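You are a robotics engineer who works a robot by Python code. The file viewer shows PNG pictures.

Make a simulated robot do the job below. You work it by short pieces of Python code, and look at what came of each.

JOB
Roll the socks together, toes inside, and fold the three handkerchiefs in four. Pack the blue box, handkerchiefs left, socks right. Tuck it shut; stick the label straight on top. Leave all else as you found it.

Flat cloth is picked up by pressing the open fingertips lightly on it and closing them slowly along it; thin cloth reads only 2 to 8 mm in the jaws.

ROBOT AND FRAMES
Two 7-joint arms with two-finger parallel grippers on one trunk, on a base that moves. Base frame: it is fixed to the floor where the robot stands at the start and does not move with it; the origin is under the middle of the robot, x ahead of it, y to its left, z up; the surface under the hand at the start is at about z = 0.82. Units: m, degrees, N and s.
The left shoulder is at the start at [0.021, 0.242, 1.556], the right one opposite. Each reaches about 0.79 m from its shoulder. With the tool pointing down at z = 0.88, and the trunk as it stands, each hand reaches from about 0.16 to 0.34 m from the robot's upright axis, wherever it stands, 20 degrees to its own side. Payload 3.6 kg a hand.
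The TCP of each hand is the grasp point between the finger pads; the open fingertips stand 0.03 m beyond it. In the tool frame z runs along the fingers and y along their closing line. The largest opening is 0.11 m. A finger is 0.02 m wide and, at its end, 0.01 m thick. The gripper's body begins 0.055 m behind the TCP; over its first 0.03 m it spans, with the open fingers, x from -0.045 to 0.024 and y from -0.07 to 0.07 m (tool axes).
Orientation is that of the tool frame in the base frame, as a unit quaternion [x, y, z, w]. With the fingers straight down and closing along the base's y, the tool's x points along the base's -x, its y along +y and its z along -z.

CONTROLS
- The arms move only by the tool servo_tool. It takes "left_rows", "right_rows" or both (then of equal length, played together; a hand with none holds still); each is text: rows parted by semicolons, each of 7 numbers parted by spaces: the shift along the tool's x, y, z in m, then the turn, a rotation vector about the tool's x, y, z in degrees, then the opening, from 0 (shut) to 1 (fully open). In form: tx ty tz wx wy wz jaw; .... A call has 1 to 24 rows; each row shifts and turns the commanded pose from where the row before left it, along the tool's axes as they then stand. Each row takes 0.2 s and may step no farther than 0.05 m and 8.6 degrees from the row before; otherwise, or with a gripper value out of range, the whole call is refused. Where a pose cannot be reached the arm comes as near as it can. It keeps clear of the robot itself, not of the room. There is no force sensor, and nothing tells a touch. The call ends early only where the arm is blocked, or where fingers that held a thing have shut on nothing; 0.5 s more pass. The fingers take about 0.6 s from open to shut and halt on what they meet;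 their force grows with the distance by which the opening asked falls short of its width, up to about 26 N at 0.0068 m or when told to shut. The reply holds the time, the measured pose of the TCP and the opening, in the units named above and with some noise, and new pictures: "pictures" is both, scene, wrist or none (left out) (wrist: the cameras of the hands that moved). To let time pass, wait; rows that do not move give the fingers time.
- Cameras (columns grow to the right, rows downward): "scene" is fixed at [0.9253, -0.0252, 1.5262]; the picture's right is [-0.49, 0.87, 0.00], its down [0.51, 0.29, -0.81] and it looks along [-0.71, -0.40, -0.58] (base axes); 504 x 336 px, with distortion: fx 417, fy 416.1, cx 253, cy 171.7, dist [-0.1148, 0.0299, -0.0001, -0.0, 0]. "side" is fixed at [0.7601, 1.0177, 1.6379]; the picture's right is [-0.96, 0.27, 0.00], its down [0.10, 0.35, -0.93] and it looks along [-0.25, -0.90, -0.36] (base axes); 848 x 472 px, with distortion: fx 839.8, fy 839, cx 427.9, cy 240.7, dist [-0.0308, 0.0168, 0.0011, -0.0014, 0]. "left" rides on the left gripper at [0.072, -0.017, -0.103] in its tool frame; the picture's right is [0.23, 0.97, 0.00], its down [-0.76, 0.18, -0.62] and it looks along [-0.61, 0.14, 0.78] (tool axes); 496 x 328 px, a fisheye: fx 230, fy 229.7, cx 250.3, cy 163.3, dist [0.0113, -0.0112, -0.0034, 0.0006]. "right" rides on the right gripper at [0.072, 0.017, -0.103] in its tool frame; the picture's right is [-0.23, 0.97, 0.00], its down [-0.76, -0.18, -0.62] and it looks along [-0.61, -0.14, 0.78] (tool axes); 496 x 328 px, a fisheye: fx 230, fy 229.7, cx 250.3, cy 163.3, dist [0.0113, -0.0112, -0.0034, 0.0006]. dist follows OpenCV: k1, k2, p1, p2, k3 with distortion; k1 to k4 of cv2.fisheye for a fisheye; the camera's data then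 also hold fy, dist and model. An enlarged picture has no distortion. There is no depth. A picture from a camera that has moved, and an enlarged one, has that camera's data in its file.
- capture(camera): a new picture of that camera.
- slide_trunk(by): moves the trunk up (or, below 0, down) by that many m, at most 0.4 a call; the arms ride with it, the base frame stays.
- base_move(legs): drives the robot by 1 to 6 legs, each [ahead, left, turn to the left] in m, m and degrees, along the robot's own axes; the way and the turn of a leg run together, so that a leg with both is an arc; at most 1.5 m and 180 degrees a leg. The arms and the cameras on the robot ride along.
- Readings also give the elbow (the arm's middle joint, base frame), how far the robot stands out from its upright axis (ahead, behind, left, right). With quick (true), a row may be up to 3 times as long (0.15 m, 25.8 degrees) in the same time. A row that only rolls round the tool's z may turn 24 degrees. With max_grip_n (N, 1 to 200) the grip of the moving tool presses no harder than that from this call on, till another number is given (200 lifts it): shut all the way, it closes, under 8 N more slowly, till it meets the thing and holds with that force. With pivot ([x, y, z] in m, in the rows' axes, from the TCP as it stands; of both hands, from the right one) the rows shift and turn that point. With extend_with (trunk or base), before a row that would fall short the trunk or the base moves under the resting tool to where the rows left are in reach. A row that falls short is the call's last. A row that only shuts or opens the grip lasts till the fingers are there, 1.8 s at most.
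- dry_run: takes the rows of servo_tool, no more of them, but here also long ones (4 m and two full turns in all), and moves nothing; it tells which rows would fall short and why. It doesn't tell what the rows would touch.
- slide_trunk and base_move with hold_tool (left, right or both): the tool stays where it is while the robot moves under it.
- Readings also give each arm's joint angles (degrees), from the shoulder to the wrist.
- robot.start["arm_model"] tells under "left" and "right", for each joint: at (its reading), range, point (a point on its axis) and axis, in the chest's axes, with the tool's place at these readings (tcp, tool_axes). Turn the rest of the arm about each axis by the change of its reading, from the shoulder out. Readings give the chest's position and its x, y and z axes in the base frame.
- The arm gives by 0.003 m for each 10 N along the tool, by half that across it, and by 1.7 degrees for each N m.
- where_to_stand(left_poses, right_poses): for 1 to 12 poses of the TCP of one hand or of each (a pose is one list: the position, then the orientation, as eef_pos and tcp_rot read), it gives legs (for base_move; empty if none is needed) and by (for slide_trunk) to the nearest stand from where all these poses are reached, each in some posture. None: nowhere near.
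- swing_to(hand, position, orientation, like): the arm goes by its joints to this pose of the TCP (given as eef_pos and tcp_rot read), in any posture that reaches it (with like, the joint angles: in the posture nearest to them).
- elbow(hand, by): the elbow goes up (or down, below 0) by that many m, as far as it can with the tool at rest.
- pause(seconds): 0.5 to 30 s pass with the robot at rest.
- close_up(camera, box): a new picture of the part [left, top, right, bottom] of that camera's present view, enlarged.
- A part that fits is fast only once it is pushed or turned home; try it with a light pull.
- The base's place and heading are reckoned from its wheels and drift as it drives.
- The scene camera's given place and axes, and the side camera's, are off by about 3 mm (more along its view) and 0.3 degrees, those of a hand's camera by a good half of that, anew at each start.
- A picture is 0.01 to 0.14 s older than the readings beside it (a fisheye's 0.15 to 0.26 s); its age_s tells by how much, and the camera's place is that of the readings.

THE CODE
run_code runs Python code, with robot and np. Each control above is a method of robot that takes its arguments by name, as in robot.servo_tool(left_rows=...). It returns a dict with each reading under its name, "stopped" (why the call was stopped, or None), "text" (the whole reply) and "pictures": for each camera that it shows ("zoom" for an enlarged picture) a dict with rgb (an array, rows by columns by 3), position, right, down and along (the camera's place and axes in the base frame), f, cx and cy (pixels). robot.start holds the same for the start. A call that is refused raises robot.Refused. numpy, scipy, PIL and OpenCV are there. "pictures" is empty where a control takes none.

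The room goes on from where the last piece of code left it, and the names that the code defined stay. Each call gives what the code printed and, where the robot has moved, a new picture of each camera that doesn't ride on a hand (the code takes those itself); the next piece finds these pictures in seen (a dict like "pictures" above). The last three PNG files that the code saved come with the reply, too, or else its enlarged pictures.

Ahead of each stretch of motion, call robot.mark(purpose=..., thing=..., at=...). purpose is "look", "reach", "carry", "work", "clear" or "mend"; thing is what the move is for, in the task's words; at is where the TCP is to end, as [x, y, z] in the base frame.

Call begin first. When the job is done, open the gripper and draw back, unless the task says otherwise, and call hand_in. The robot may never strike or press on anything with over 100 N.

Request:
begin()

```text
The code runs in /workdir/runs/start0.
t: 0.0
left_eef_pos: [0.3505, -0.0139, 1.0631]
left_tcp_rot: [-0.004, 1.0, -0.003, 0.002]
left_opening: 0.11
left_joint angles: [19.6, -6.0, -45.4, 74.1, 46.2, -111.9, 82.1]
left_elbow: [0.143, 0.1891, 1.2718]
right_eef_pos: [0.33, -0.3443, 1.064]
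right_tcp_rot: [0.001, 1.0, 0.001, 0.004]
right_opening: 0.11
right_joint angles: [27.2, 57.2, -64.7, 96.7, 75.0, -76.2, 61.8]
right_elbow: [0.1189, -0.4901, 1.3921]
trunk travel left (down, up): [-0.669, 0.094]
robot x, y, heading: [0.0029, 0.004, -0.1]
stands out: [0.4, 0.27, 0.3, 0.56]
chest position: [0.0012, -0.0002, 1.5557]
chest axes: [[1.0, 0.0, -0.0024], [0.0, 1.0, 0.0002], [0.0024, -0.0002, 1.0]]
at 0 s; pictures: scene, side
```

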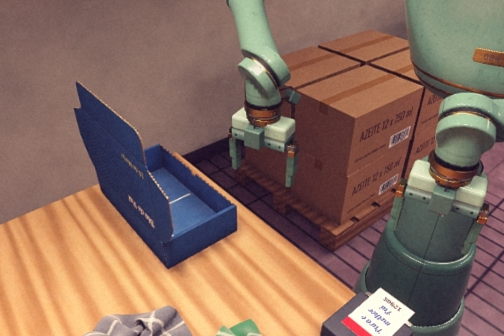

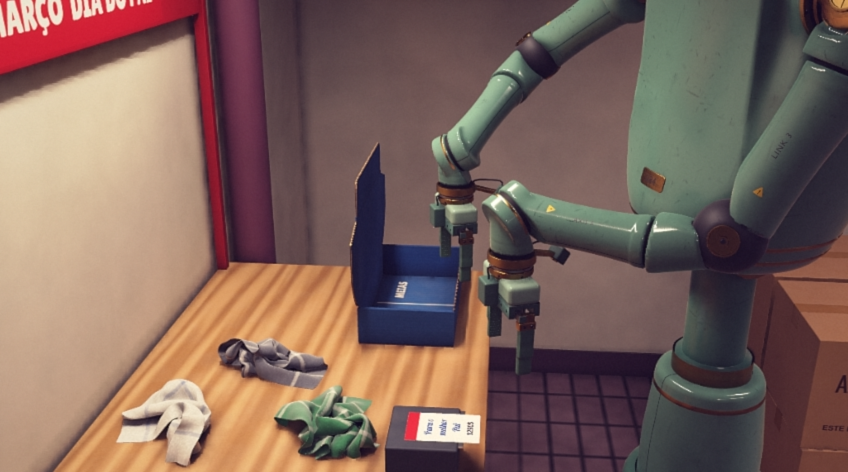

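```python
from PIL import Image
import os, json
print(robot.start.keys())
for k,v in robot.start.items():
    if k not in ('pictures',): print(k, v)
P={}
for c in ['left','right','scene','side']:
    r=robot.capture(camera=c)
    P[c]=r['pictures'][c]
    print(c,{k:v for k,v in P[c].items() if k!='rgb'})
for c in ['left','right']:
    Image.fromarray(P[c]['rgb']).resize((992,656),Image.LANCZOS).save(f'{c}0.png')
```

```text
dict_keys(['stopped', 'text', 't', 'left_eef_pos', 'left_tcp_rot', 'left_opening', 'left_joint angles', 'left_elbow', 'right_eef_pos', 'right_tcp_rot', 'right_opening', 'right_joint angles', 'right_elbow', 'trunk travel left (down, up)', 'robot x, y, heading', 'stands out', 'chest position', 'chest axes', 'pictures', 'arm_model'])
stopped None
text t: 0.0
left_eef_pos: [0.3505, -0.0139, 1.0631]
left_tcp_rot: [-0.004, 1.0, -0.003, 0.002]
left_opening: 0.11
left_joint angles: [19.6, -6.0, -45.4, 74.1, 46.2, -111.9, 82.1]
left_elbow: [0.143, 0.1891, 1.2718]
right_eef_pos: [0.33, -0.3443, 1.064]
right_tcp_rot: [0.001, 1.0, 0.001, 0.004]
right_opening: 0.11
right_joint angles: [27.2, 57.2, -64.7, 96.7, 75.0, -76.2, 61.8]
right_elbow: [0.1189, -0.4901, 1.3921]
trunk travel left (down, up): [-0.669, 0.094]
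robot x, y, heading: [0.0029, 0.004, -0.1]
stands out: [0.4, 0.27, 0.3, 0.56]
chest position: [0.0012, -0.0002, 1.5557]
chest axes: [[1.0, 0.0, -0.0024], [0.0, 1.0, 0.0002], [0.0024, -0.0002, 1.0]]
t 0.0
left_eef_pos [0.3505, -0.0139, 1.0631]
left_tcp_rot [-0.004, 1.0, -0.003, 0.002]
left_opening 0.11
left_joint angles [19.6, -6.0, -45.4, 74.1, 46.2, -111.9, 82.1]
left_elbow [0.143, 0.1891, 1.2718]
right_eef_pos [0.33, -0.3443, 1.064]
right_tcp_rot [0.001, 1.0, 0.001, 0.004]
right_opening 0.11
right_joint angles [27.2, 57.2, -64.7, 96.7, 75.0, -76.2, 61.8]
right_elbow [0.1189, -0.4901, 1.3921]
trunk travel left (down, up) [-0.669, 0.094]
robot x, y, heading [0.0029, 0.004, -0.1]
stands out [0.4, 0.27, 0.3, 0.56]
chest position [0.0012, -0.0002, 1.5557]
chest axes [[1.0, 0.0, -0.0024], [0.0, 1.0, 0.0002], [0.0024, -0.0002, 1.0]]
arm_model {'left': {'at': [19.55, -5.99, -45.36, 74.08, 46.21, -111.89, 82.08], 'range': [[-66.0, 170.0], [-23.0, 147.0], [-147.0, 147.0], [2.0, 144.0], [-164.0, 164.0], [-164.0, 164.0], [-172.0, 172.0]], 'point': [[0.0196, 0.174, 0.0002], [0.0196, 0.242, 0.0002], [0.0507, 0.2322, -0.0875], [0.1421, 0.1888, -0.2833], [0.2112, 0.1262, -0.3086], [0.3491, -0.0127, -0.3014], [0.3494, -0.013, -0.3564]], 'axis': [[0.0, -1.0, 0.0002], [0.9422, 0.0001, 0.3349], [-0.3331, 0.1045, 0.9371], [-0.695, -0.6988, -0.1691], [-0.7041, 0.7091, -0.0366], [-0.8596, -0.1226, 0.496], [-0.0055, 0.0048, 1.0]], 'slides': [False, False, False, False, False, False, False], 'tcp': [0.3502, -0.0136, -0.4914], 'tool_axes': [[-1.0, -0.0066, -0.0055], [-0.0066, 1.0, -0.0048], [0.0055, -0.0048, -1.0]]}, 'right': {'at': [27.21, 57.25, -64.69, 96.74, 74.95, -76.24, 61.76], 'range': [[-66.0, 170.0], [-23.0, 147.0], [-147.0, 147.0], [2.0, 144.0], [-164.0, 164.0], [-164.0, 164.0], [-172.0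, 172.0]], 'point': [[0.0196, -0.1734, 0.0003], [0.0196, -0.2414, 0.0003], [0.0427, -0.3201, -0.0447], [0.118, -0.4896, -0.1637], [0.1916, -0.4584, -0.2181], [0.3275, -0.344, -0.3005], [0.3281, -0.344, -0.3555]], 'axis': [[0.0, -1.0, 0.0002], [-0.8892, -0.0001, -0.4575], [0.2475, -0.8411, -0.4809], [0.6393, -0.2312, 0.7334], [0.694, 0.5842, -0.4208], [0.7678, -0.4103, -0.4921], [0.0108, 0.0005, -0.9999]], 'slides': [False, False, False, False, False, False, False], 'tcp': [0.3296, -0.3439, -0.4905], 'tool_axes': [[-0.9999, 0.0011, -0.0108], [0.0011, 1.0, 0.0005], [0.0108, 0.0005, -0.9999]]}}
left {'position': array([ 0.2787, -0.0312,  1.1661]), 'right': array([-0.2337,  0.9723, -0.0045]), 'down': array([0.7588, 0.1854, 0.6243]), 'along': array([ 0.6078,  0.1425, -0.7812]), 'f': 230.0, 'cx': 250.3, 'cy': 163.3, 'fy': 229.7, 'dist': array([ 0.0113, -0.0112, -0.0034,  0.0006]), 'model': 'fisheye', 'age_s': 0.227}
right {'position': array([ 0.2561, -0.327 ,  1.1668]), 'right': array([0.228 , 0.9737, 0.0026]), 'down': array([ 0.7566, -0.1788,  0.6289]), 'along': array([ 0.6128, -0.1414, -0.7775]), 'f': 230.0, 'cx': 250.3, 'cy': 163.3, 'fy': 229.7, 'dist': array([ 0.0113, -0.0112, -0.0034,  0.0006]), 'model': 'fisheye', 'age_s': 0.248}
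scene {'position': array([ 0.9253, -0.0252,  1.5262]), 'right': array([-0.493,  0.87 ,  0.   ]), 'down': array([ 0.5072,  0.2874, -0.8125]), 'along': array([-0.7069, -0.4006, -0.5829]), 'f': 417.0, 'cx': 253.0, 'cy': 171.7, 'fy': 416.1, 'dist': array([-1.148e-01,  2.990e-02, -1.000e-04, -0.000e+00,  0.000e+00]), 'model': 'radial', 'age_s': 0.079}
side {'position': array([0.7601, 1.0177, 1.6379]), 'right': array([-0.9626,  0.271 ,  0.    ]), 'down': array([ 0.0979,  0.3478, -0.9325]), 'along': array([-0.2527, -0.8976, -0.3613]), 'f': 839.8, 'cx': 427.9, 'cy': 240.7, 'fy': 839.0, 'dist': array([-0.0308,  0.0168,  0.0011, -0.0014,  0.    ]), 'model': 'radial', 'age_s': 0.052}
at 0 s; pictures: left0.png, right0.png
```

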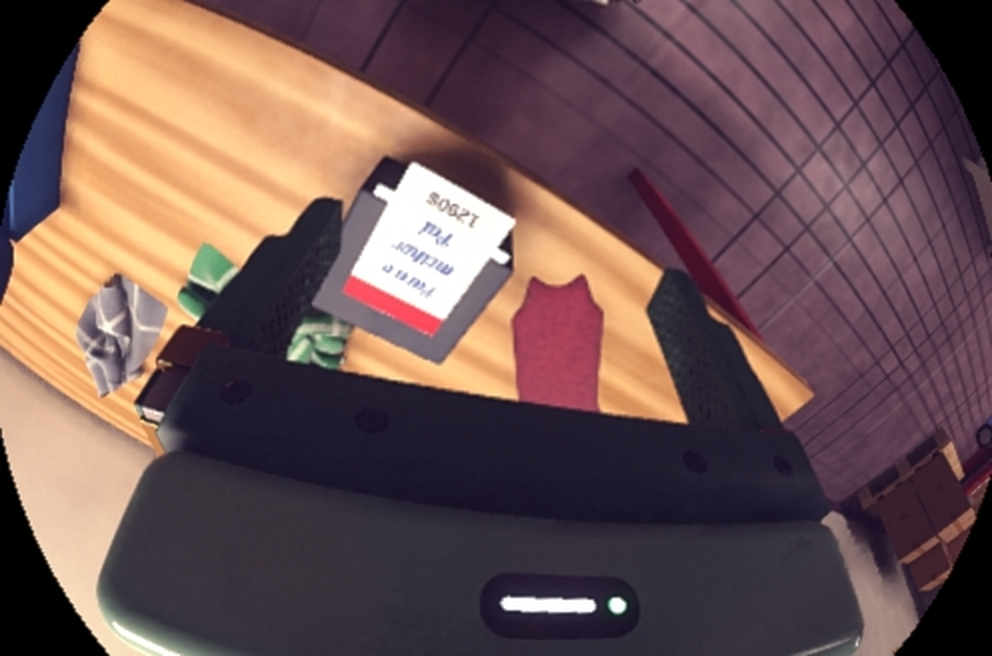

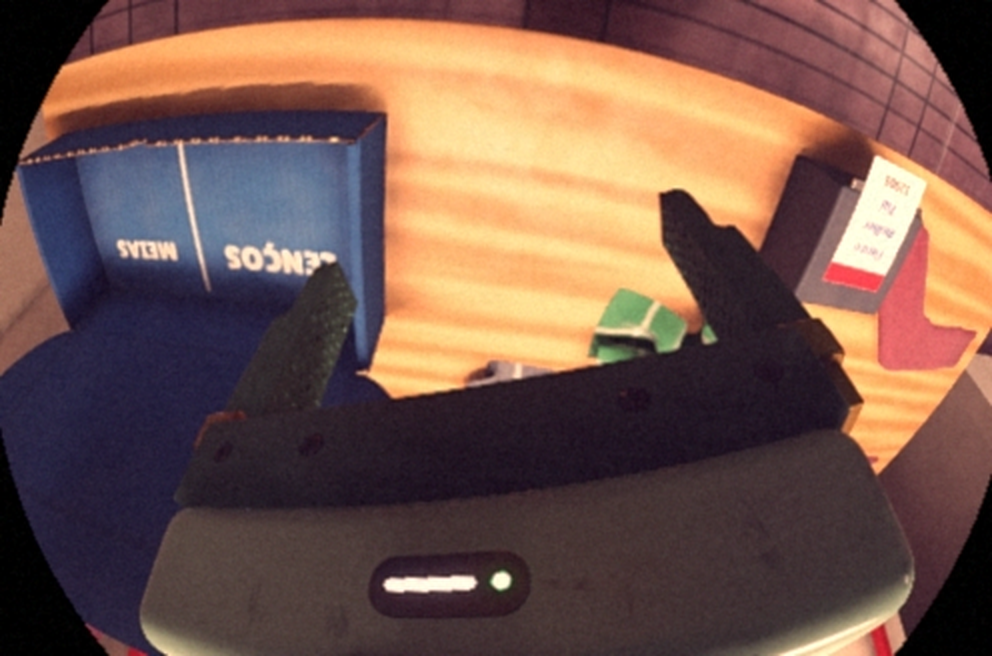

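```python
def cu(cam,box,name):
    r=robot.close_up(camera=cam,box=box)
    p=r['pictures']['zoom']
    Image.fromarray(p['rgb']).save(name)
    return p
z1=cu('side',[300,120,520,360],'a.png')
z2=cu('scene',[50,60,270,290],'b.png')
z3=cu('side',[100,310,500,472],'c.png')
for z in (z1,z2,z3): print(z['rgb'].shape,{k:v for k,v in z.items() if k!='rgb'})
```

```text
(475, 848, 3) {'position': array([0.7601, 1.0177, 1.6379]), 'right': array([-0.9626,  0.271 ,  0.    ]), 'down': array([ 0.0979,  0.3478, -0.9325]), 'along': array([-0.2527, -0.8976, -0.3613]), 'f': 1659.6, 'cx': 459.2, 'cy': 239.1, 'age_s': 0.052}
(332, 504, 3) {'position': array([ 0.9253, -0.0252,  1.5262]), 'right': array([-0.493,  0.87 ,  0.   ]), 'down': array([ 0.5072,  0.2874, -0.8125]), 'along': array([-0.7069, -0.4006, -0.5829]), 'f': 579.0, 'cx': 386.2, 'cy': 160.9, 'age_s': 0.079}
(475, 848, 3) {'position': array([0.7601, 1.0177, 1.6379]), 'right': array([-0.9626,  0.271 ,  0.    ]), 'down': array([ 0.0979,  0.3478, -0.9325]), 'along': array([-0.2527, -0.8976, -0.3613]), 'f': 1773.8, 'cx': 695.1, 'cy': -42.8, 'age_s': 0.052}
at 0 s; pictures: a.png, b.png, c.png
```

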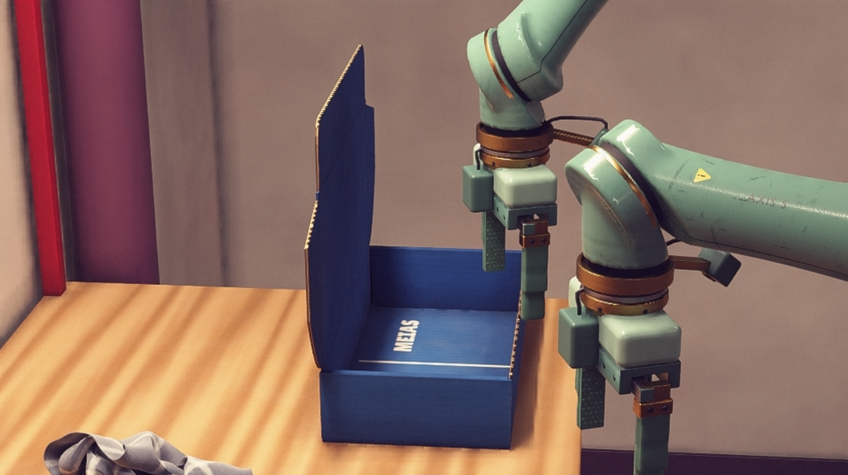

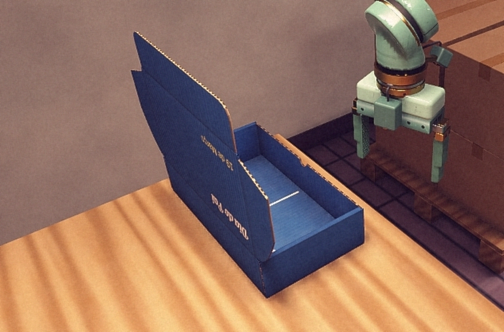

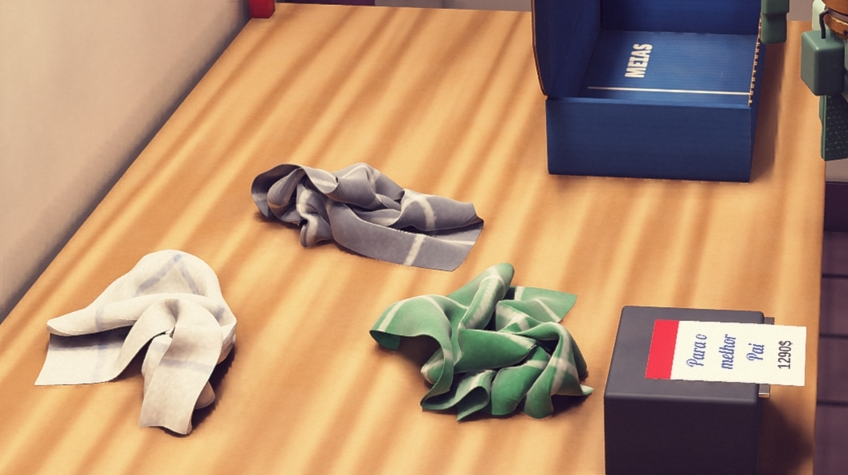

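```python
import cv2
from scipy.spatial.transform import Rotation as Rot
from PIL import ImageDraw
np.set_printoptions(precision=4,suppress=True,linewidth=160)
def axes(p):
    M=np.array([p['right'],p['down'],p['along']],float)
    u,s,vt=np.linalg.svd(M); return u@vt
def proj(p,X):
    X=np.asarray(X,float); sh=X.shape[:-1]
    Xc=(X.reshape(-1,3)-p['position'])@axes(p).T
    fx=p['f'];fy=p.get('fy',fx);m=p.get('model')
    if m=='fisheye':
        r=np.hypot(Xc[:,0],Xc[:,1])+1e-12; th=np.arctan2(r,Xc[:,2]);k=p['dist']
        td=th*(1+k[0]*th**2+k[1]*th**4+k[2]*th**6+k[3]*th**8)
        x=Xc[:,0]/r*td;y=Xc[:,1]/r*td
        bad=th>1.5; x[bad]=99
    else:
        x=Xc[:,0]/Xc[:,2];y=Xc[:,1]/Xc[:,2]
        bad=(Xc[:,2]<=0)
        if m=='radial':
            k1,k2,p1,p2,k3=p['dist'];r2=x*x+y*y;f=1+k1*r2+k2*r2**2+k3*r2**3
            bad|=r2>1.2
            x,y=x*f+2*p1*x*y+p2*(r2+2*x*x),y*f+p1*(r2+2*y*y)+2*p2*x*y
        x[bad]=99
    return np.stack([fx*x+p['cx'],fy*y+p['cy']],-1).reshape(sh+(2,))
def ray(p,uv):
    uv=np.asarray(uv,float).reshape(-1,2)
    fx=p['f'];fy=p.get('fy',fx);m=p.get('model')
    x=(uv[:,0]-p['cx'])/fx;y=(uv[:,1]-p['cy'])/fy
    if m=='fisheye':
        td=np.hypot(x,y)+1e-12;th=td.copy();k=p['dist']
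        for i in range(20): th=td/(1+k[0]*th**2+k[1]*th**4+k[2]*th**6+k[3]*th**8)
        d=np.stack([x/td*np.sin(th),y/td*np.sin(th),np.cos(th)],-1)
    else:
        if m=='radial':
            q=cv2.undistortPoints(np.stack([x,y],-1)[:,None],np.eye(3),np.array(p['dist']))[:,0];x,y=q[:,0],q[:,1]
        d=np.stack([x,y,np.ones_like(x)],-1);d/=np.linalg.norm(d,axis=1)[:,None]
    return d@axes(p)
def onz(p,uv,z):
    d=ray(p,uv);t=(z-p['position'][2])/d[:,2]
    return np.squeeze(p['position']+d*t[:,None])
def tri(*obs):
    A=np.zeros((3,3));b=np.zeros(3);L=[]
    for p,uv in obs:
        d=ray(p,uv)[0];M=np.eye(3)-np.outer(d,d);A+=M;b+=M@p['position'];L.append((M,p['position']))
    X=np.linalg.solve(A,b);return X,[round(float(np.linalg.norm(M@(X-o))),4) for M,o in L]
def ortho(p,xr,yr,z=0.82,s=1500,grid=0.05,name=None):
    # picture up = +x, picture left = +y
    H=int((xr[1]-xr[0])*s);W=int((yr[1]-yr[0])*s)
    xs=xr[1]-(np.arange(H)+.5)/s;ys=yr[1]-(np.arange(W)+.5)/s
    X=np.stack([np.repeat(xs[:,None],W,1),np.repeat(ys[None],H,0),np.full((H,W),z)],-1)
    uv=proj(p,X).astype(np.float32)
    im=cv2.remap(p['rgb'],uv[...,0],uv[...,1],cv2.INTER_CUBIC)
    raw=im.copy()
    if grid:
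        ov=im.copy()
        for x in np.arange(np.ceil(xr[0]/grid)*grid,xr[1],grid):
            r=int((xr[1]-x)*s);cv2.line(ov,(0,r),(W,r),(0,255,255),1)
        for y in np.arange(np.ceil(yr[0]/grid)*grid,yr[1],grid):
            c=int((yr[1]-y)*s);cv2.line(ov,(c,0),(c,H),(0,255,255),1)
        im=cv2.addWeighted(ov,.35,im,.65,0)
        for x in np.arange(np.ceil(xr[0]/grid)*grid,xr[1],grid):
            r=int((xr[1]-x)*s);cv2.putText(im,f'{x:.2f}',(2,r-2),0,.4,(0,255,255),1)
        for y in np.arange(np.ceil(yr[0]/grid)*grid,yr[1],grid):
            c=int((yr[1]-y)*s);cv2.putText(im,f'{y:.2f}',(c+2,12),0,.4,(0,255,255),1)
    if name: Image.fromarray(im).save(name)
    return im
ortho(P['side'],(0.2,0.95),(-0.8,0.6),s=900,grid=.1,name='a.png')
ortho(P['left'],(0.2,0.95),(-0.8,0.6),s=900,grid=.1,name='b.png')
ortho(P['right'],(0.2,0.95),(-0.8,0.6),s=900,grid=.1,name='c.png');
```

```text
at 0 s; pictures: a.png, b.png, c.png
```

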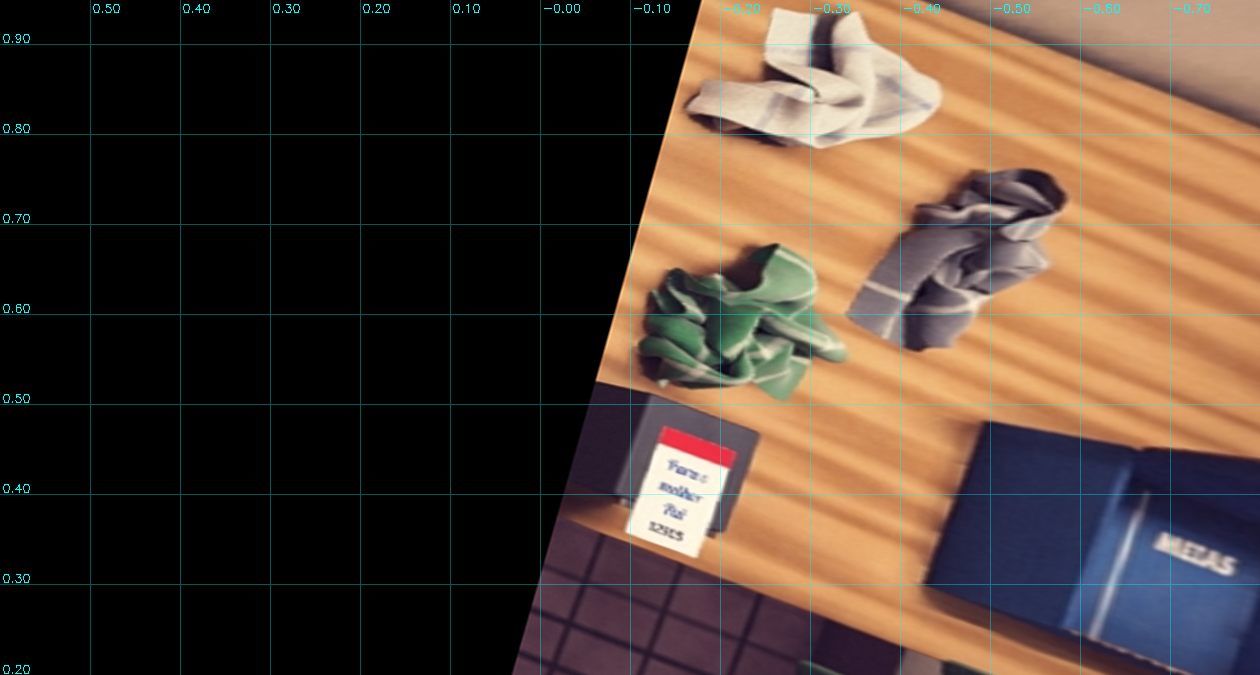

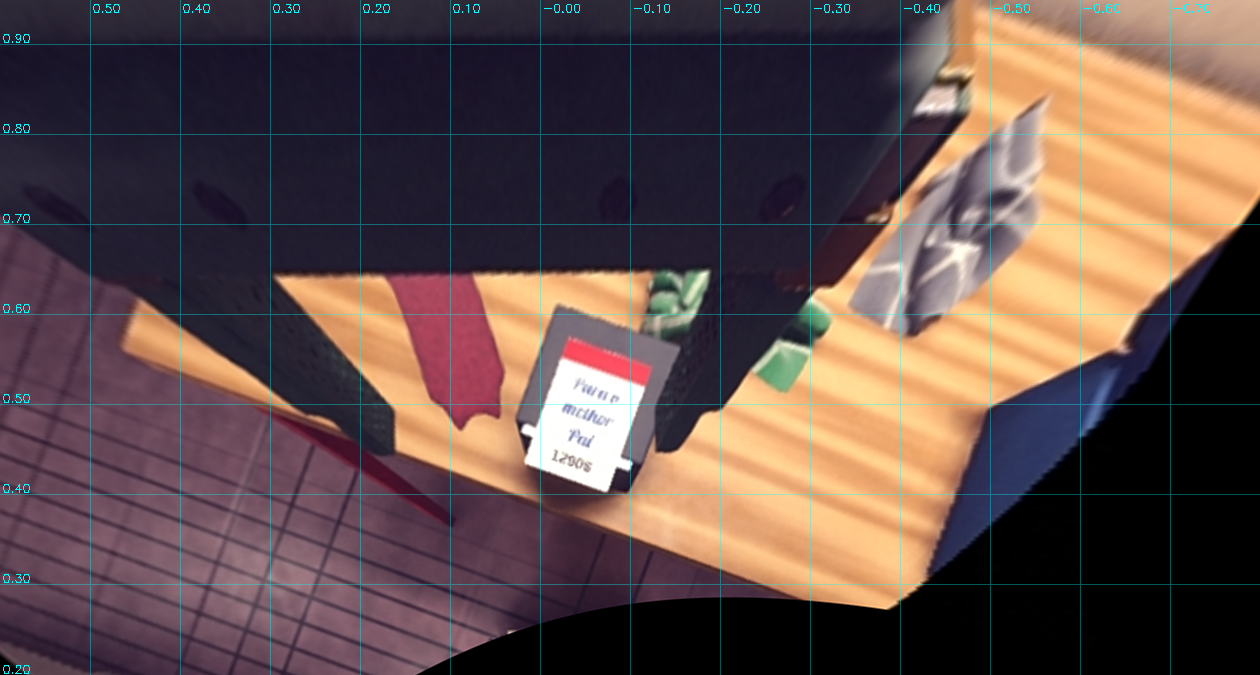

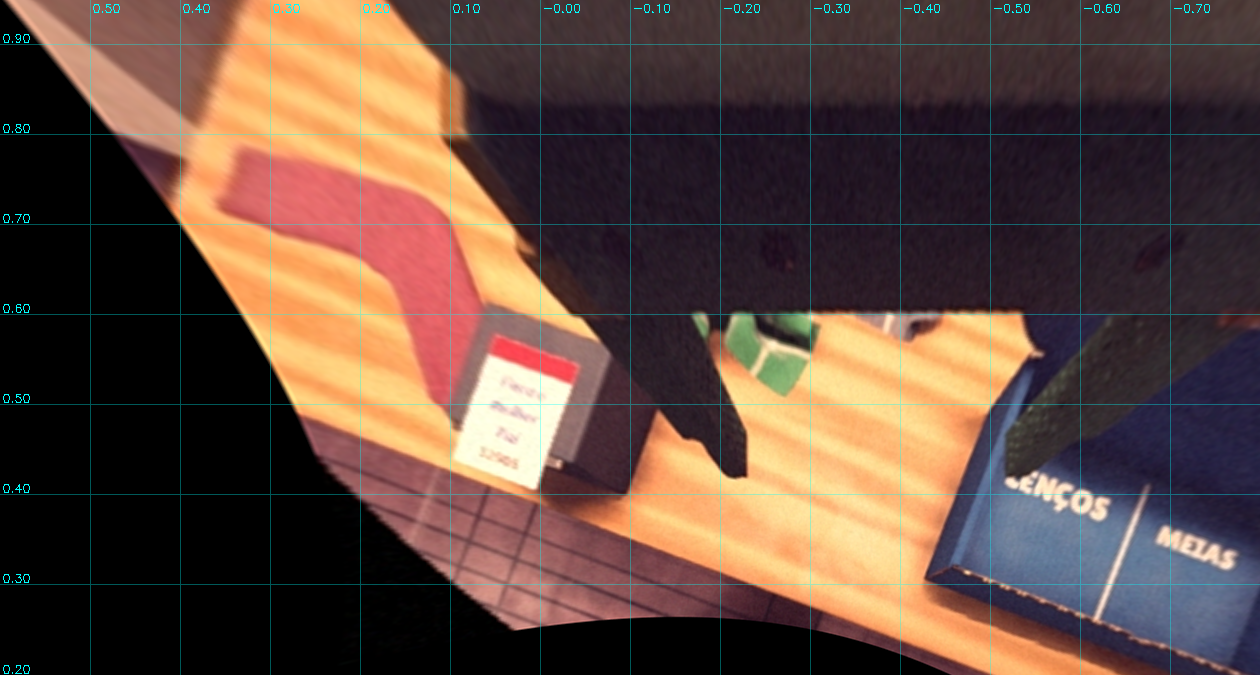

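```python
z4=cu('right',[400,90,496,250],'a.png')
z5=cu('left',[230,120,330,220],'b.png')
z6=cu('right',[0,30,210,200],'c.png')
for z in (z4,z5,z6): print(z['rgb'].shape,{k:v for k,v in z.items() if k!='rgb'})
print([m for m in dir(robot) if not m.startswith('_')])
```

```text
(496, 496, 3) {'position': array([ 0.2561, -0.327 ,  1.1668]), 'right': array([0.228 , 0.9737, 0.0026]), 'down': array([ 0.7566, -0.1788,  0.6289]), 'along': array([ 0.6128, -0.1414, -0.7775]), 'f': 115.6, 'cx': 247.8, 'cy': 247.8, 'age_s': 0.248}
(496, 496, 3) {'position': array([ 0.2787, -0.0312,  1.1661]), 'right': array([-0.2337,  0.9723, -0.0045]), 'down': array([0.7588, 0.1854, 0.6243]), 'along': array([ 0.6078,  0.1425, -0.7812]), 'f': 1076.3, 'cx': 98.0, 'cy': 213.5, 'age_s': 0.227}
(496, 496, 3) {'position': array([ 0.2561, -0.327 ,  1.1668]), 'right': array([0.228 , 0.9737, 0.0026]), 'down': array([ 0.7566, -0.1788,  0.6289]), 'along': array([ 0.6128, -0.1414, -0.7775]), 'f': 203.6, 'cx': 436.5, 'cy': 436.5, 'age_s': 0.248}
['Refused', 'start']
at 0 s; pictures: a.png, b.png, c.png
```

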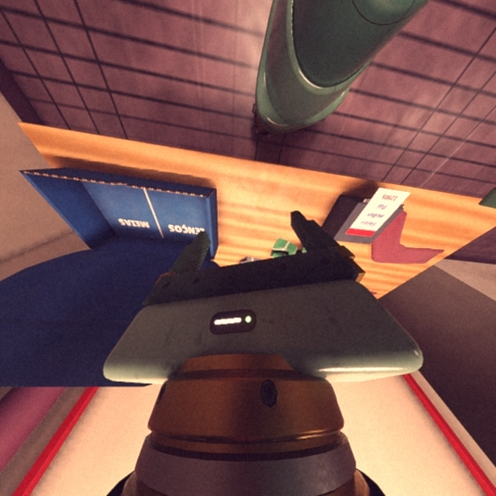

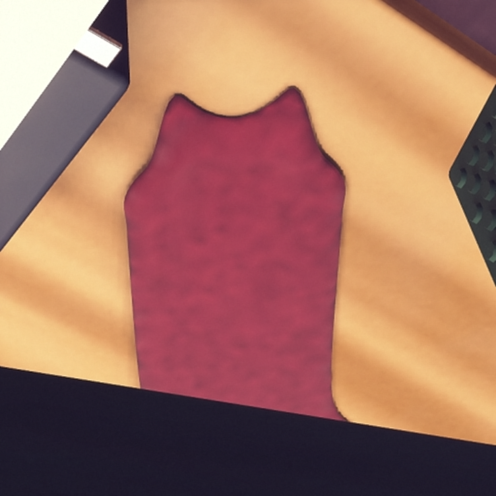

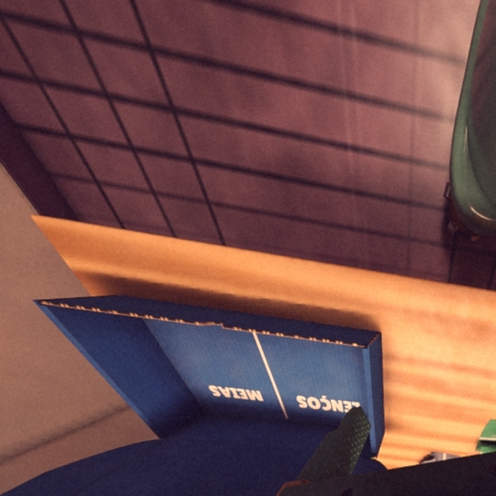

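```python
zb1=cu('side',[335,235,475,355],'a.png')
zb2=cu('side',[320,135,420,255],'b.png')
zb3=cu('scene',[65,70,185,190],'c.png')
for z in (zb1,zb2,zb3): print(z['rgb'].shape,z['f'])
```

```text
(475, 848, 3) 3322.8
(475, 848, 3) 3320.4
(332, 504, 3) 1116.9
at 0 s; pictures: a.png, b.png, c.png
```

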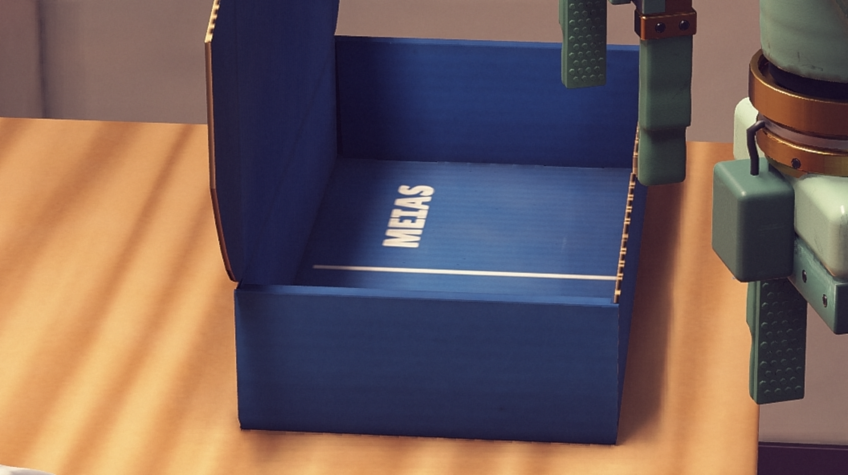

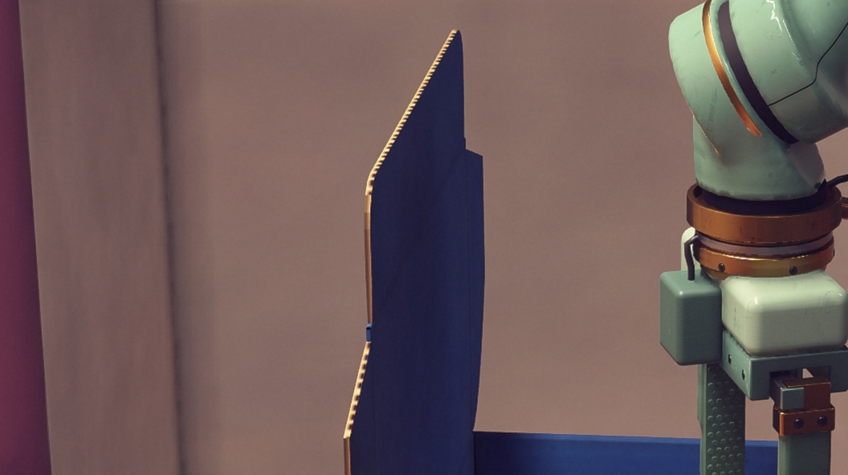

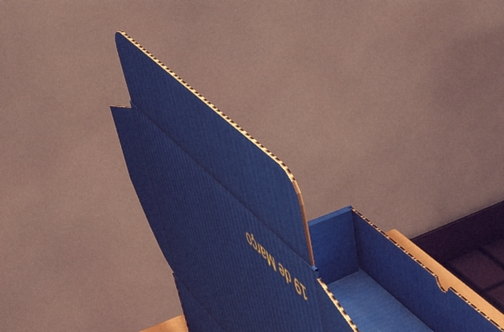

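```python
zb4=cu('scene',[110,135,250,275],'a.png')
zb5=cu('scene',[310,270,430,336],'b.png')
zb6=cu('side',[375,395,495,472],'c.png')
for z in (zb4,zb5,zb6): print(z['rgb'].shape,z['f'])
```

```text
(332, 504, 3) 967.3
(332, 504, 3) 1662.4
(475, 848, 3) 5158.4
at 0 s; pictures: a.png, b.png, c.png
```

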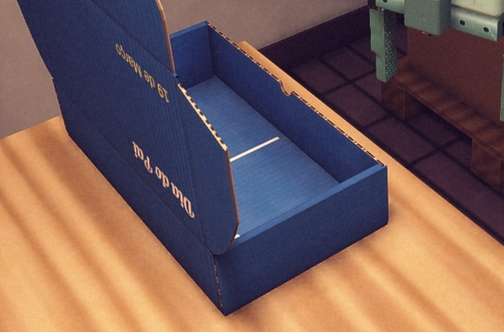

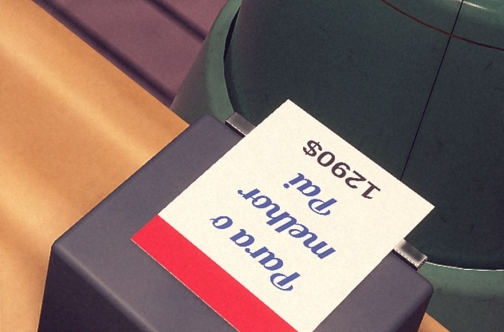

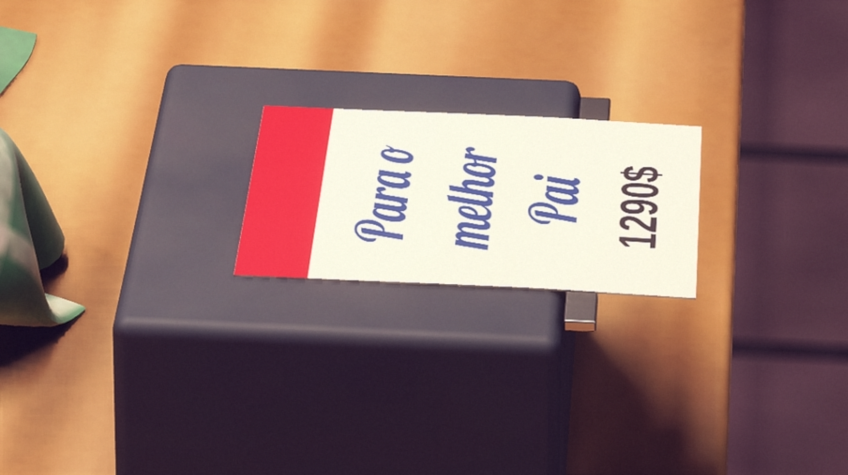

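```python
pts={
'box back-left bottom':[(zb1,(240,429)),(zb4,(225,316))],
'box front-left bottom':[(zb1,(616,444)),(zb4,(387,224))],
'box front-left top':[(zb1,(619,304)),(zb4,(387,166))],
'box back-left top':[(zb1,(235,291)),(zb4,(216,257))],
'label red right':[(zb6,(263,105)),(zb5,(131,239))],
'label front right':[(zb6,(702,126)),(zb5,(288,99))],
'label front left':[(zb6,(696,298)),(zb5,(434,206))],
'wing R top':[(zb2,(483,155)),(zb3,(110,107))],
'lid R top':[(zb2,(466,149)),(zb3,(130,107))],
'lid L top':[(zb2,(370,341)),(zb3,(318,279))],
'wing L top':[(zb2,(346,437)),(zb4,(226,150))],
}
G={}
for k,o in pts.items():
    G[k],e=tri(*o);print(k,G[k],e)
zt=0.82
print('box FR top',onz(zb4,(207,22),G['box front-left top'][2]))
print('label red left',onz(zb6,(233,275),G['label red right'][2]))
print('table front edge side',onz(P['side'],[(489,272),(488,350),(485,465)],zt))
print('table front edge scene',onz(P['scene'],[(177,152),(260,220),(350,290)],zt))
print('table right edge',onz(P['side'],[(230,263),(340,266)],zt), onz(P['scene'],[(0,222),(95,187)],zt))
print('table back edge',onz(P['side'],[(215,272),(60,462)],zt))
print('left cam edge',onz(P['left'],[(406,199),(100,4),(200,50)],zt))
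```

```text
box back-left bottom [ 0.4831 -0.4919  0.8196] [0.0005, 0.0005]
box front-left bottom [ 0.3005 -0.4245  0.8188] [0.001, 0.001]
box front-left top [ 0.3005 -0.4223  0.8994] [0.0011, 0.0011]
box back-left top [ 0.4838 -0.4892  0.9   ] [0.0006, 0.0006]
label red right [ 0.4769 -0.1011  0.896 ] [0.0004, 0.0004]
label front right [ 0.3693 -0.0626  0.8948] [0.0003, 0.0003]
label front left [0.3954 0.0089 0.895 ] [0.0001, 0.0001]
wing R top [ 0.332  -0.8896  1.0526] [0.002, 0.002]
lid R top [ 0.3556 -0.8276  1.0771] [0.0008, 0.0008]
lid L top [ 0.4774 -0.5038  1.0807] [0.0012, 0.0012]
wing L top [ 0.5025 -0.4388  1.0574] [0.0009, 0.0009]
box FR top [ 0.1787 -0.7549  0.8994]
label red left [ 0.5027 -0.0299  0.896 ]
table front edge side [[ 0.1012 -0.7682  0.82  ]
 [ 0.2368 -0.3931  0.82  ]
 [ 0.369  -0.0345  0.82  ]]
table front edge scene [[ 0.0939 -0.7692  0.82  ]
 [ 0.2412 -0.3927  0.82  ]
 [ 0.3406 -0.122   0.82  ]]
table right edge [[ 0.7111 -0.9998  0.82  ]
 [ 0.4471 -0.9051  0.82  ]] [[ 0.585  -0.9685  0.82  ]
 [ 0.3519 -0.86    0.82  ]]
table back edge [[ 0.7501 -0.9511  0.82  ]
 [ 1.0247 -0.2257  0.82  ]]
left cam edge [[ 0.5683  0.4674  0.82  ]
 [ 0.2921 -0.2724  0.82  ]
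 [ 0.3559 -0.0911  0.82  ]]
at 0 s; pictures: none, as the robot has not moved
```

```python
za=cu('left',[0,0,496,328],'a.png')
zc=cu('side',[560,150,848,472],'b.png')
ang=np.radians(-20.0)
RT=Rot.from_euler('z',ang).as_matrix()   # table frame -> base frame
def T2B(x): return np.asarray(x,float)@RT.T
def B2T(x): return np.asarray(x,float)@RT
for k in G: print(k,B2T(G[k]))
def Rt(yaw=0,pitch=0,roll=0):
    # table-frame tool orientation. zero = fingers down, closing along v, camera toward the robot.
    # pitch>0 tips the fingers ahead (+u) before yaw; roll about tool z
    R0=np.diag([-1.,1,-1])
    return Rot.from_euler('z',yaw,degrees=True).as_matrix()@Rot.from_euler('y',-pitch,degrees=True).as_matrix()@R0@Rot.from_euler('z',roll,degrees=True).as_matrix()
def pose7(p,R): return list(map(float,T2B(p)))+list(map(float,Rot.from_matrix(RT@R).as_quat()))
for u in (0.5,0.6,0.7,0.8,0.9):
    for pit in (0,30,50):
        r=robot.where_to_stand(left_poses=[pose7([u,0.3,0.85],Rt(0,pit))])
        print(u,pit,r['text'][:300].replace('\n',' | '))
```

```text
box back-left bottom [ 0.6222 -0.297   0.8196]
box front-left bottom [ 0.4276 -0.2961  0.8188]
box front-left top [ 0.4269 -0.2941  0.8994]
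box back-left top [ 0.622  -0.2943  0.9   ]
label red right [0.4827 0.0682 0.896 ]
label front right [0.3684 0.0675 0.8948]
label front left [0.3685 0.1436 0.895 ]
wing R top [ 0.6162 -0.7224  1.0526]
lid R top [ 0.6172 -0.6561  1.0771]
lid L top [ 0.6209 -0.3102  1.0807]
wing L top [ 0.6223 -0.2405  1.0574]
0.5 0 legs: [] | by: -0.5
0.5 30 legs: [] | by: -0.4
0.5 50 legs: [] | by: -0.3
0.6 0 legs: [[0.15, 0.0, 0.0]] | by: -0.4
0.6 30 legs: [] | by: -0.5
0.6 50 legs: [] | by: -0.5
0.7 0 legs: [[0.225, -0.075, 0.0], [0.0, 0.0, -15.0]] | by: -0.3
0.7 30 legs: [[0.075, -0.075, 0.0]] | by: -0.5
0.7 50 legs: [] | by: -0.6
0.8 0 legs: [[0.3, 0.0, 0.0], [0.0, 0.0, -30.0]] | by: -0.3
0.8 30 legs: [[0.075, 0.0, 0.0], [0.0, 0.0, -30.0]] | by: -0.5
0.8 50 legs: [[0.075, -0.075, 0.0], [0.0, 0.0, -15.0]] | by: -0.5
0.9 0 legs: [[0.3, 0.075, 0.0], [0.0, 0.0, -60.0]] | by: -0.3
0.9 30 legs: [[0.3, 0.0, 0.0], [0.0, 0.0, -30.0]] | by: -0.3
0.9 50 legs: [[0.075, 0.0, 0.0], [0.0, 0.0, -30.0]] | by: -0.6
at 0 s; pictures: scene, side, a.png, b.png
```

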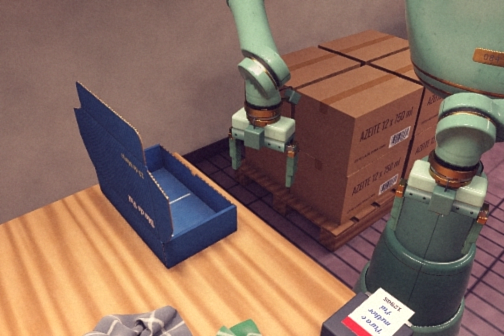

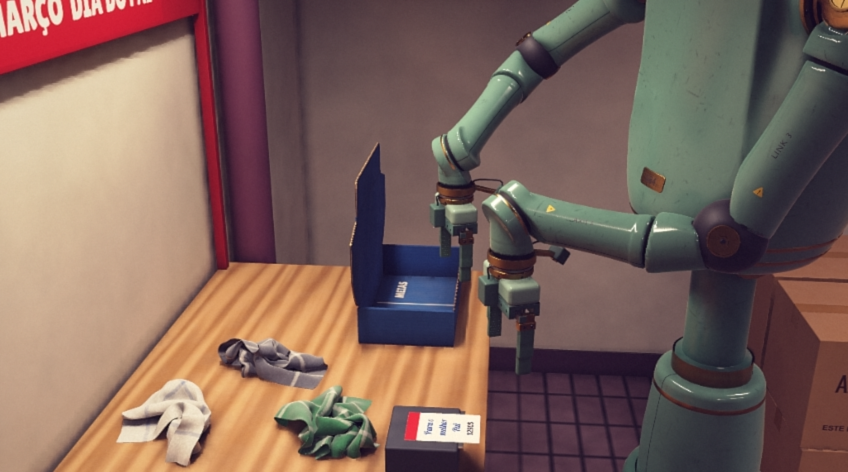

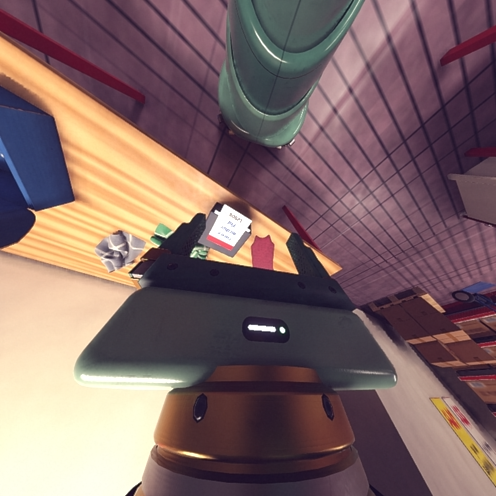

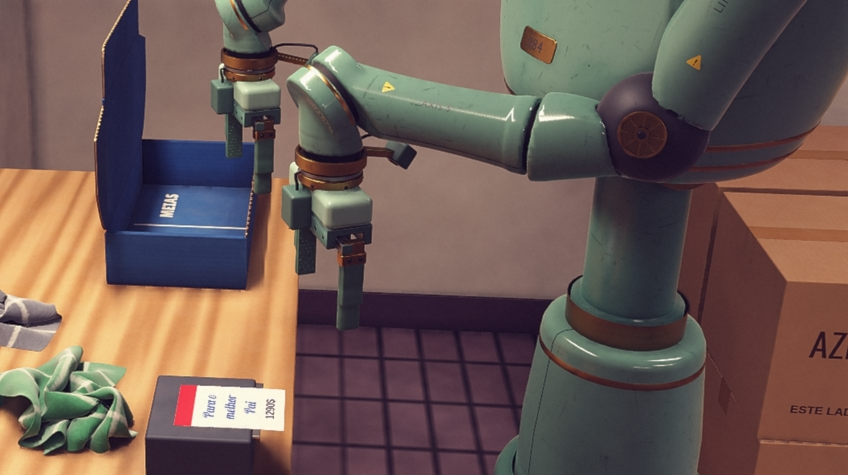

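```python
def orthoT(p,ur,vr,z=0.82,s=1500,grid=0.05,name=None):
    q=dict(p)
    for k in ('position','right','down','along'): q[k]=B2T(p[k])
    return ortho(q,ur,vr,z,s,grid,name)
def toT(p):
    q=dict(p)
    for k in ('position','right','down','along'): q[k]=B2T(p[k])
    return q
orthoT(P['right'],(0.3,1.1),(0,0.8),s=900,grid=.1,name='a.png')
orthoT(P['side'],(0.3,1.1),(-0.75,0.3),s=1000,grid=.1,name='b.png')
orthoT(P['scene'],(0.3,1.1),(-0.75,0.3),s=1000,grid=.1,name='c.png')
AM=robot.start['arm_model']
def fk(h,q,full=False):
    m=AM[h];R=np.eye(3);t=np.zeros(3);pts=[];axs=[]
    for i in range(7):
        a=np.array(m['axis'][i]);a=a/np.linalg.norm(a);p=np.array(m['point'][i])
        pts.append(R@p+t);axs.append(R@a)
        Ri=Rot.from_rotvec(a*np.radians(q[i]-m['at'][i])).as_matrix()
        t=R@(p-Ri@p)+t;R=R@Ri
    p=R@np.array(m['tcp'])+t;Rr=R@np.array(m['tool_axes']).T
    return (p,Rr,np.array(pts),np.array(axs)) if full else (p,Rr)
for h in ('left','right'):
    p,R_,pts_,axs_=fk(h,np.zeros(7),True);print(h,p,'\n',R_,'\n',np.c_[pts_,axs_])
```

```text
left [ 0.0199  0.2419 -0.7898] 
 [[-1.      0.      0.0003]
 [ 0.      1.     -0.0002]
 [-0.0004 -0.0002 -1.    ]] 
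 [[ 0.0196  0.174   0.0002  0.     -1.      0.0002]
 [ 0.0196  0.242   0.0002  1.      0.      0.0003]
 [ 0.0196  0.242  -0.0934 -0.0003  0.0002  1.    ]
 [ 0.0488  0.242  -0.3118 -0.     -1.      0.0002]
 [ 0.0197  0.242  -0.4039 -0.0003  0.0002  1.    ]
 [ 0.0198  0.2419 -0.5998 -0.0002 -0.8658  0.5003]
 [ 0.0198  0.2419 -0.6548 -0.0003  0.0002  1.    ]]
right [ 0.0197 -0.2415 -0.7897] 
 [[-1.      0.0002  0.0002]
 [ 0.0002  1.     -0.0001]
 [-0.0002 -0.0001 -1.    ]] 
 [[ 0.0196 -0.1734  0.0003  0.     -1.      0.0002]
 [ 0.0196 -0.2414  0.0003 -1.     -0.     -0.0003]
 [ 0.0196 -0.2414 -0.0933  0.0003 -0.0002 -1.    ]
 [ 0.0487 -0.2415 -0.3117 -0.0001 -1.      0.0002]
 [ 0.0196 -0.2415 -0.4039  0.0001 -0.0002 -1.    ]
 [ 0.0196 -0.2415 -0.5997 -0.     -0.866  -0.5001]
 [ 0.0196 -0.2415 -0.6547  0.0002 -0.0001 -1.    ]]
at 0 s; pictures: a.png, b.png, c.png
```

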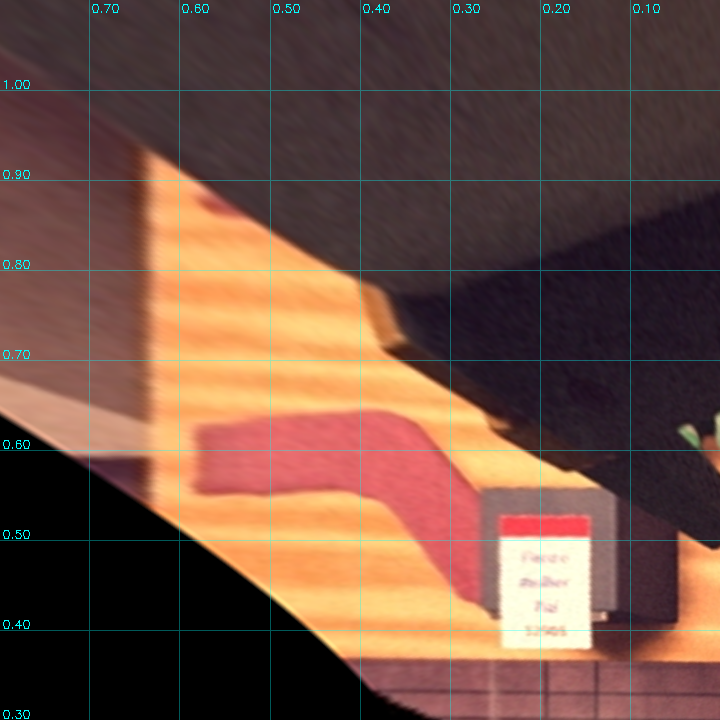

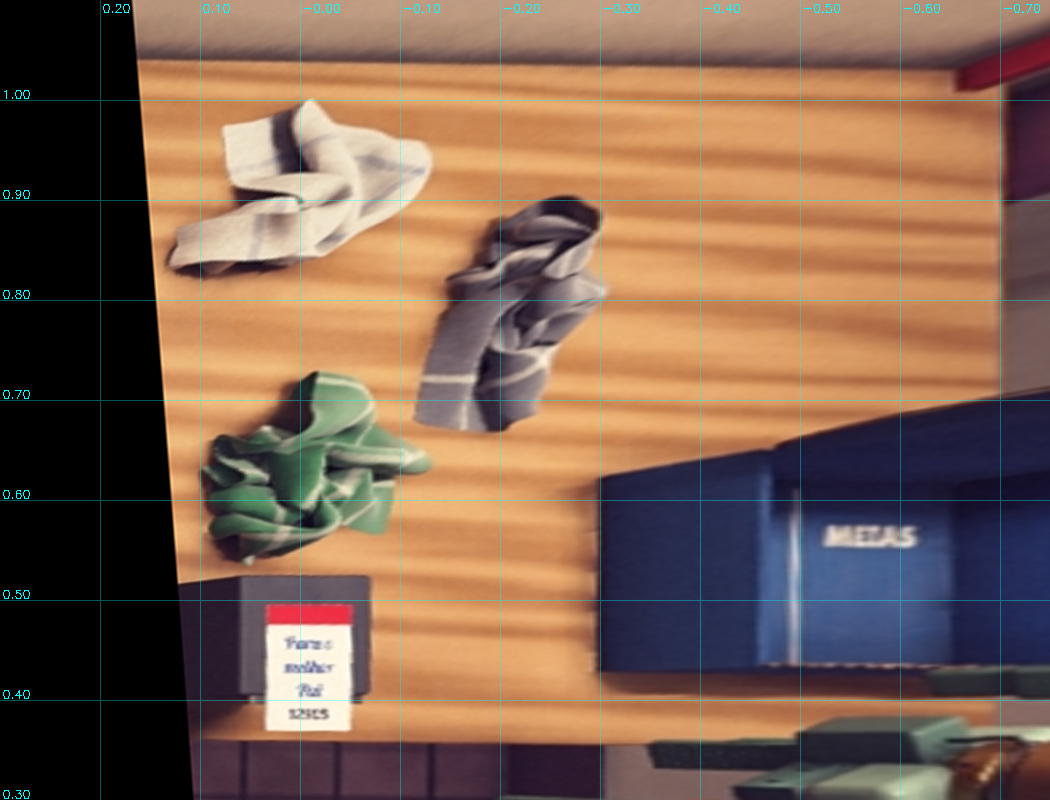

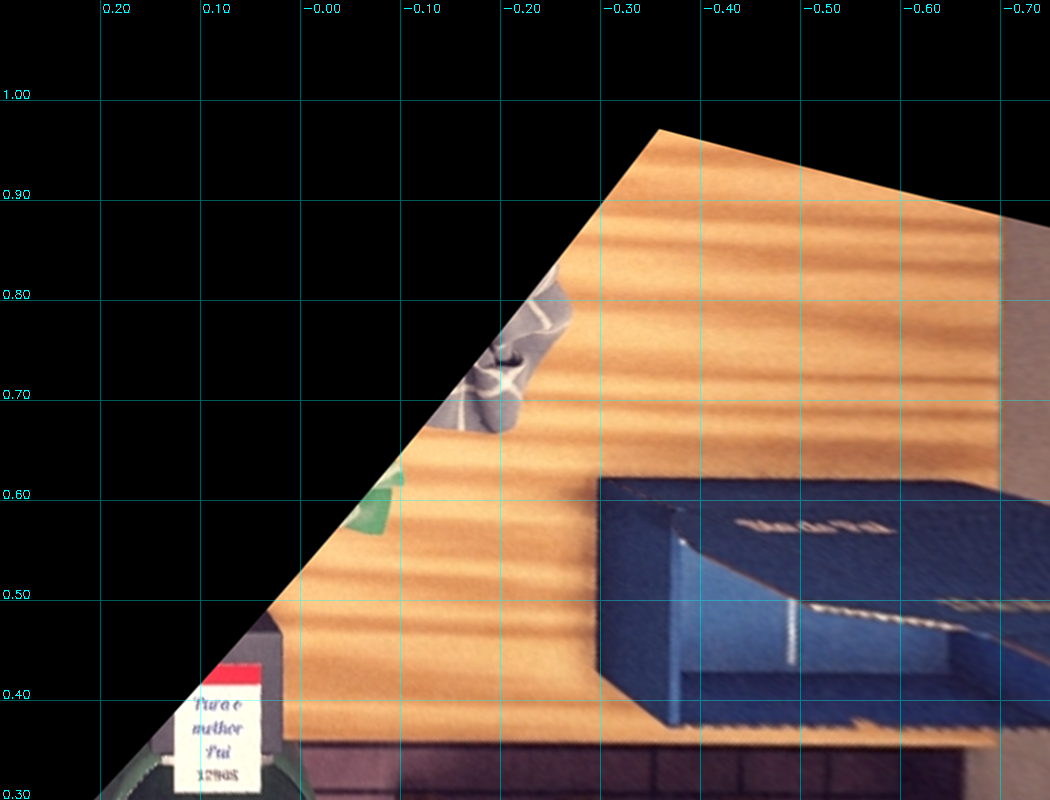

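```python
orthoT(za,(-0.5,0.9),(-0.8,0.9),z=0.0,s=600,grid=.1,name='a.png')
zz=cu('left',[270,40,400,170],'b.png')
print('cone top', [B2T(onz(zc,uv,z)) for uv in [(540,330),(705,360)] for z in (0.88,)])
for uv in [(540,330),(523,440),(505,455),(505,60),(520,100),(600,180),(590,260)]:
    d=ray(zc,uv)[0];o=zc['position'];dxy=d[:2]/np.linalg.norm(d[:2]);t=-(o[:2]@dxy)/np.linalg.norm(d[:2]);X=o+t*d
    print(uv,X,np.linalg.norm(X[:2]))
```

```text
cone top [array([ 0.0626, -0.1101,  0.88  ]), array([-0.116 , -0.0551,  0.88  ])]
(540, 330) [ 0.0719 -0.0465  0.932 ] 0.08563746153163931
(523, 440) [ 0.0766 -0.0491  0.784 ] 0.09092571578973384
(505, 455) [ 0.093  -0.0577  0.7602] 0.1094217672797061
(505, 60) [ 0.1307 -0.0752  1.2472] 0.1507772969945062
(520, 100) [ 0.1131 -0.0675  1.2039] 0.13172328361742744
(600, 180) [ 0.0342 -0.0239  1.121 ] 0.04173156659796363
(590, 260) [ 0.0342 -0.0238  1.0261] 0.041693380460046135
at 0 s; pictures: a.png, b.png
```

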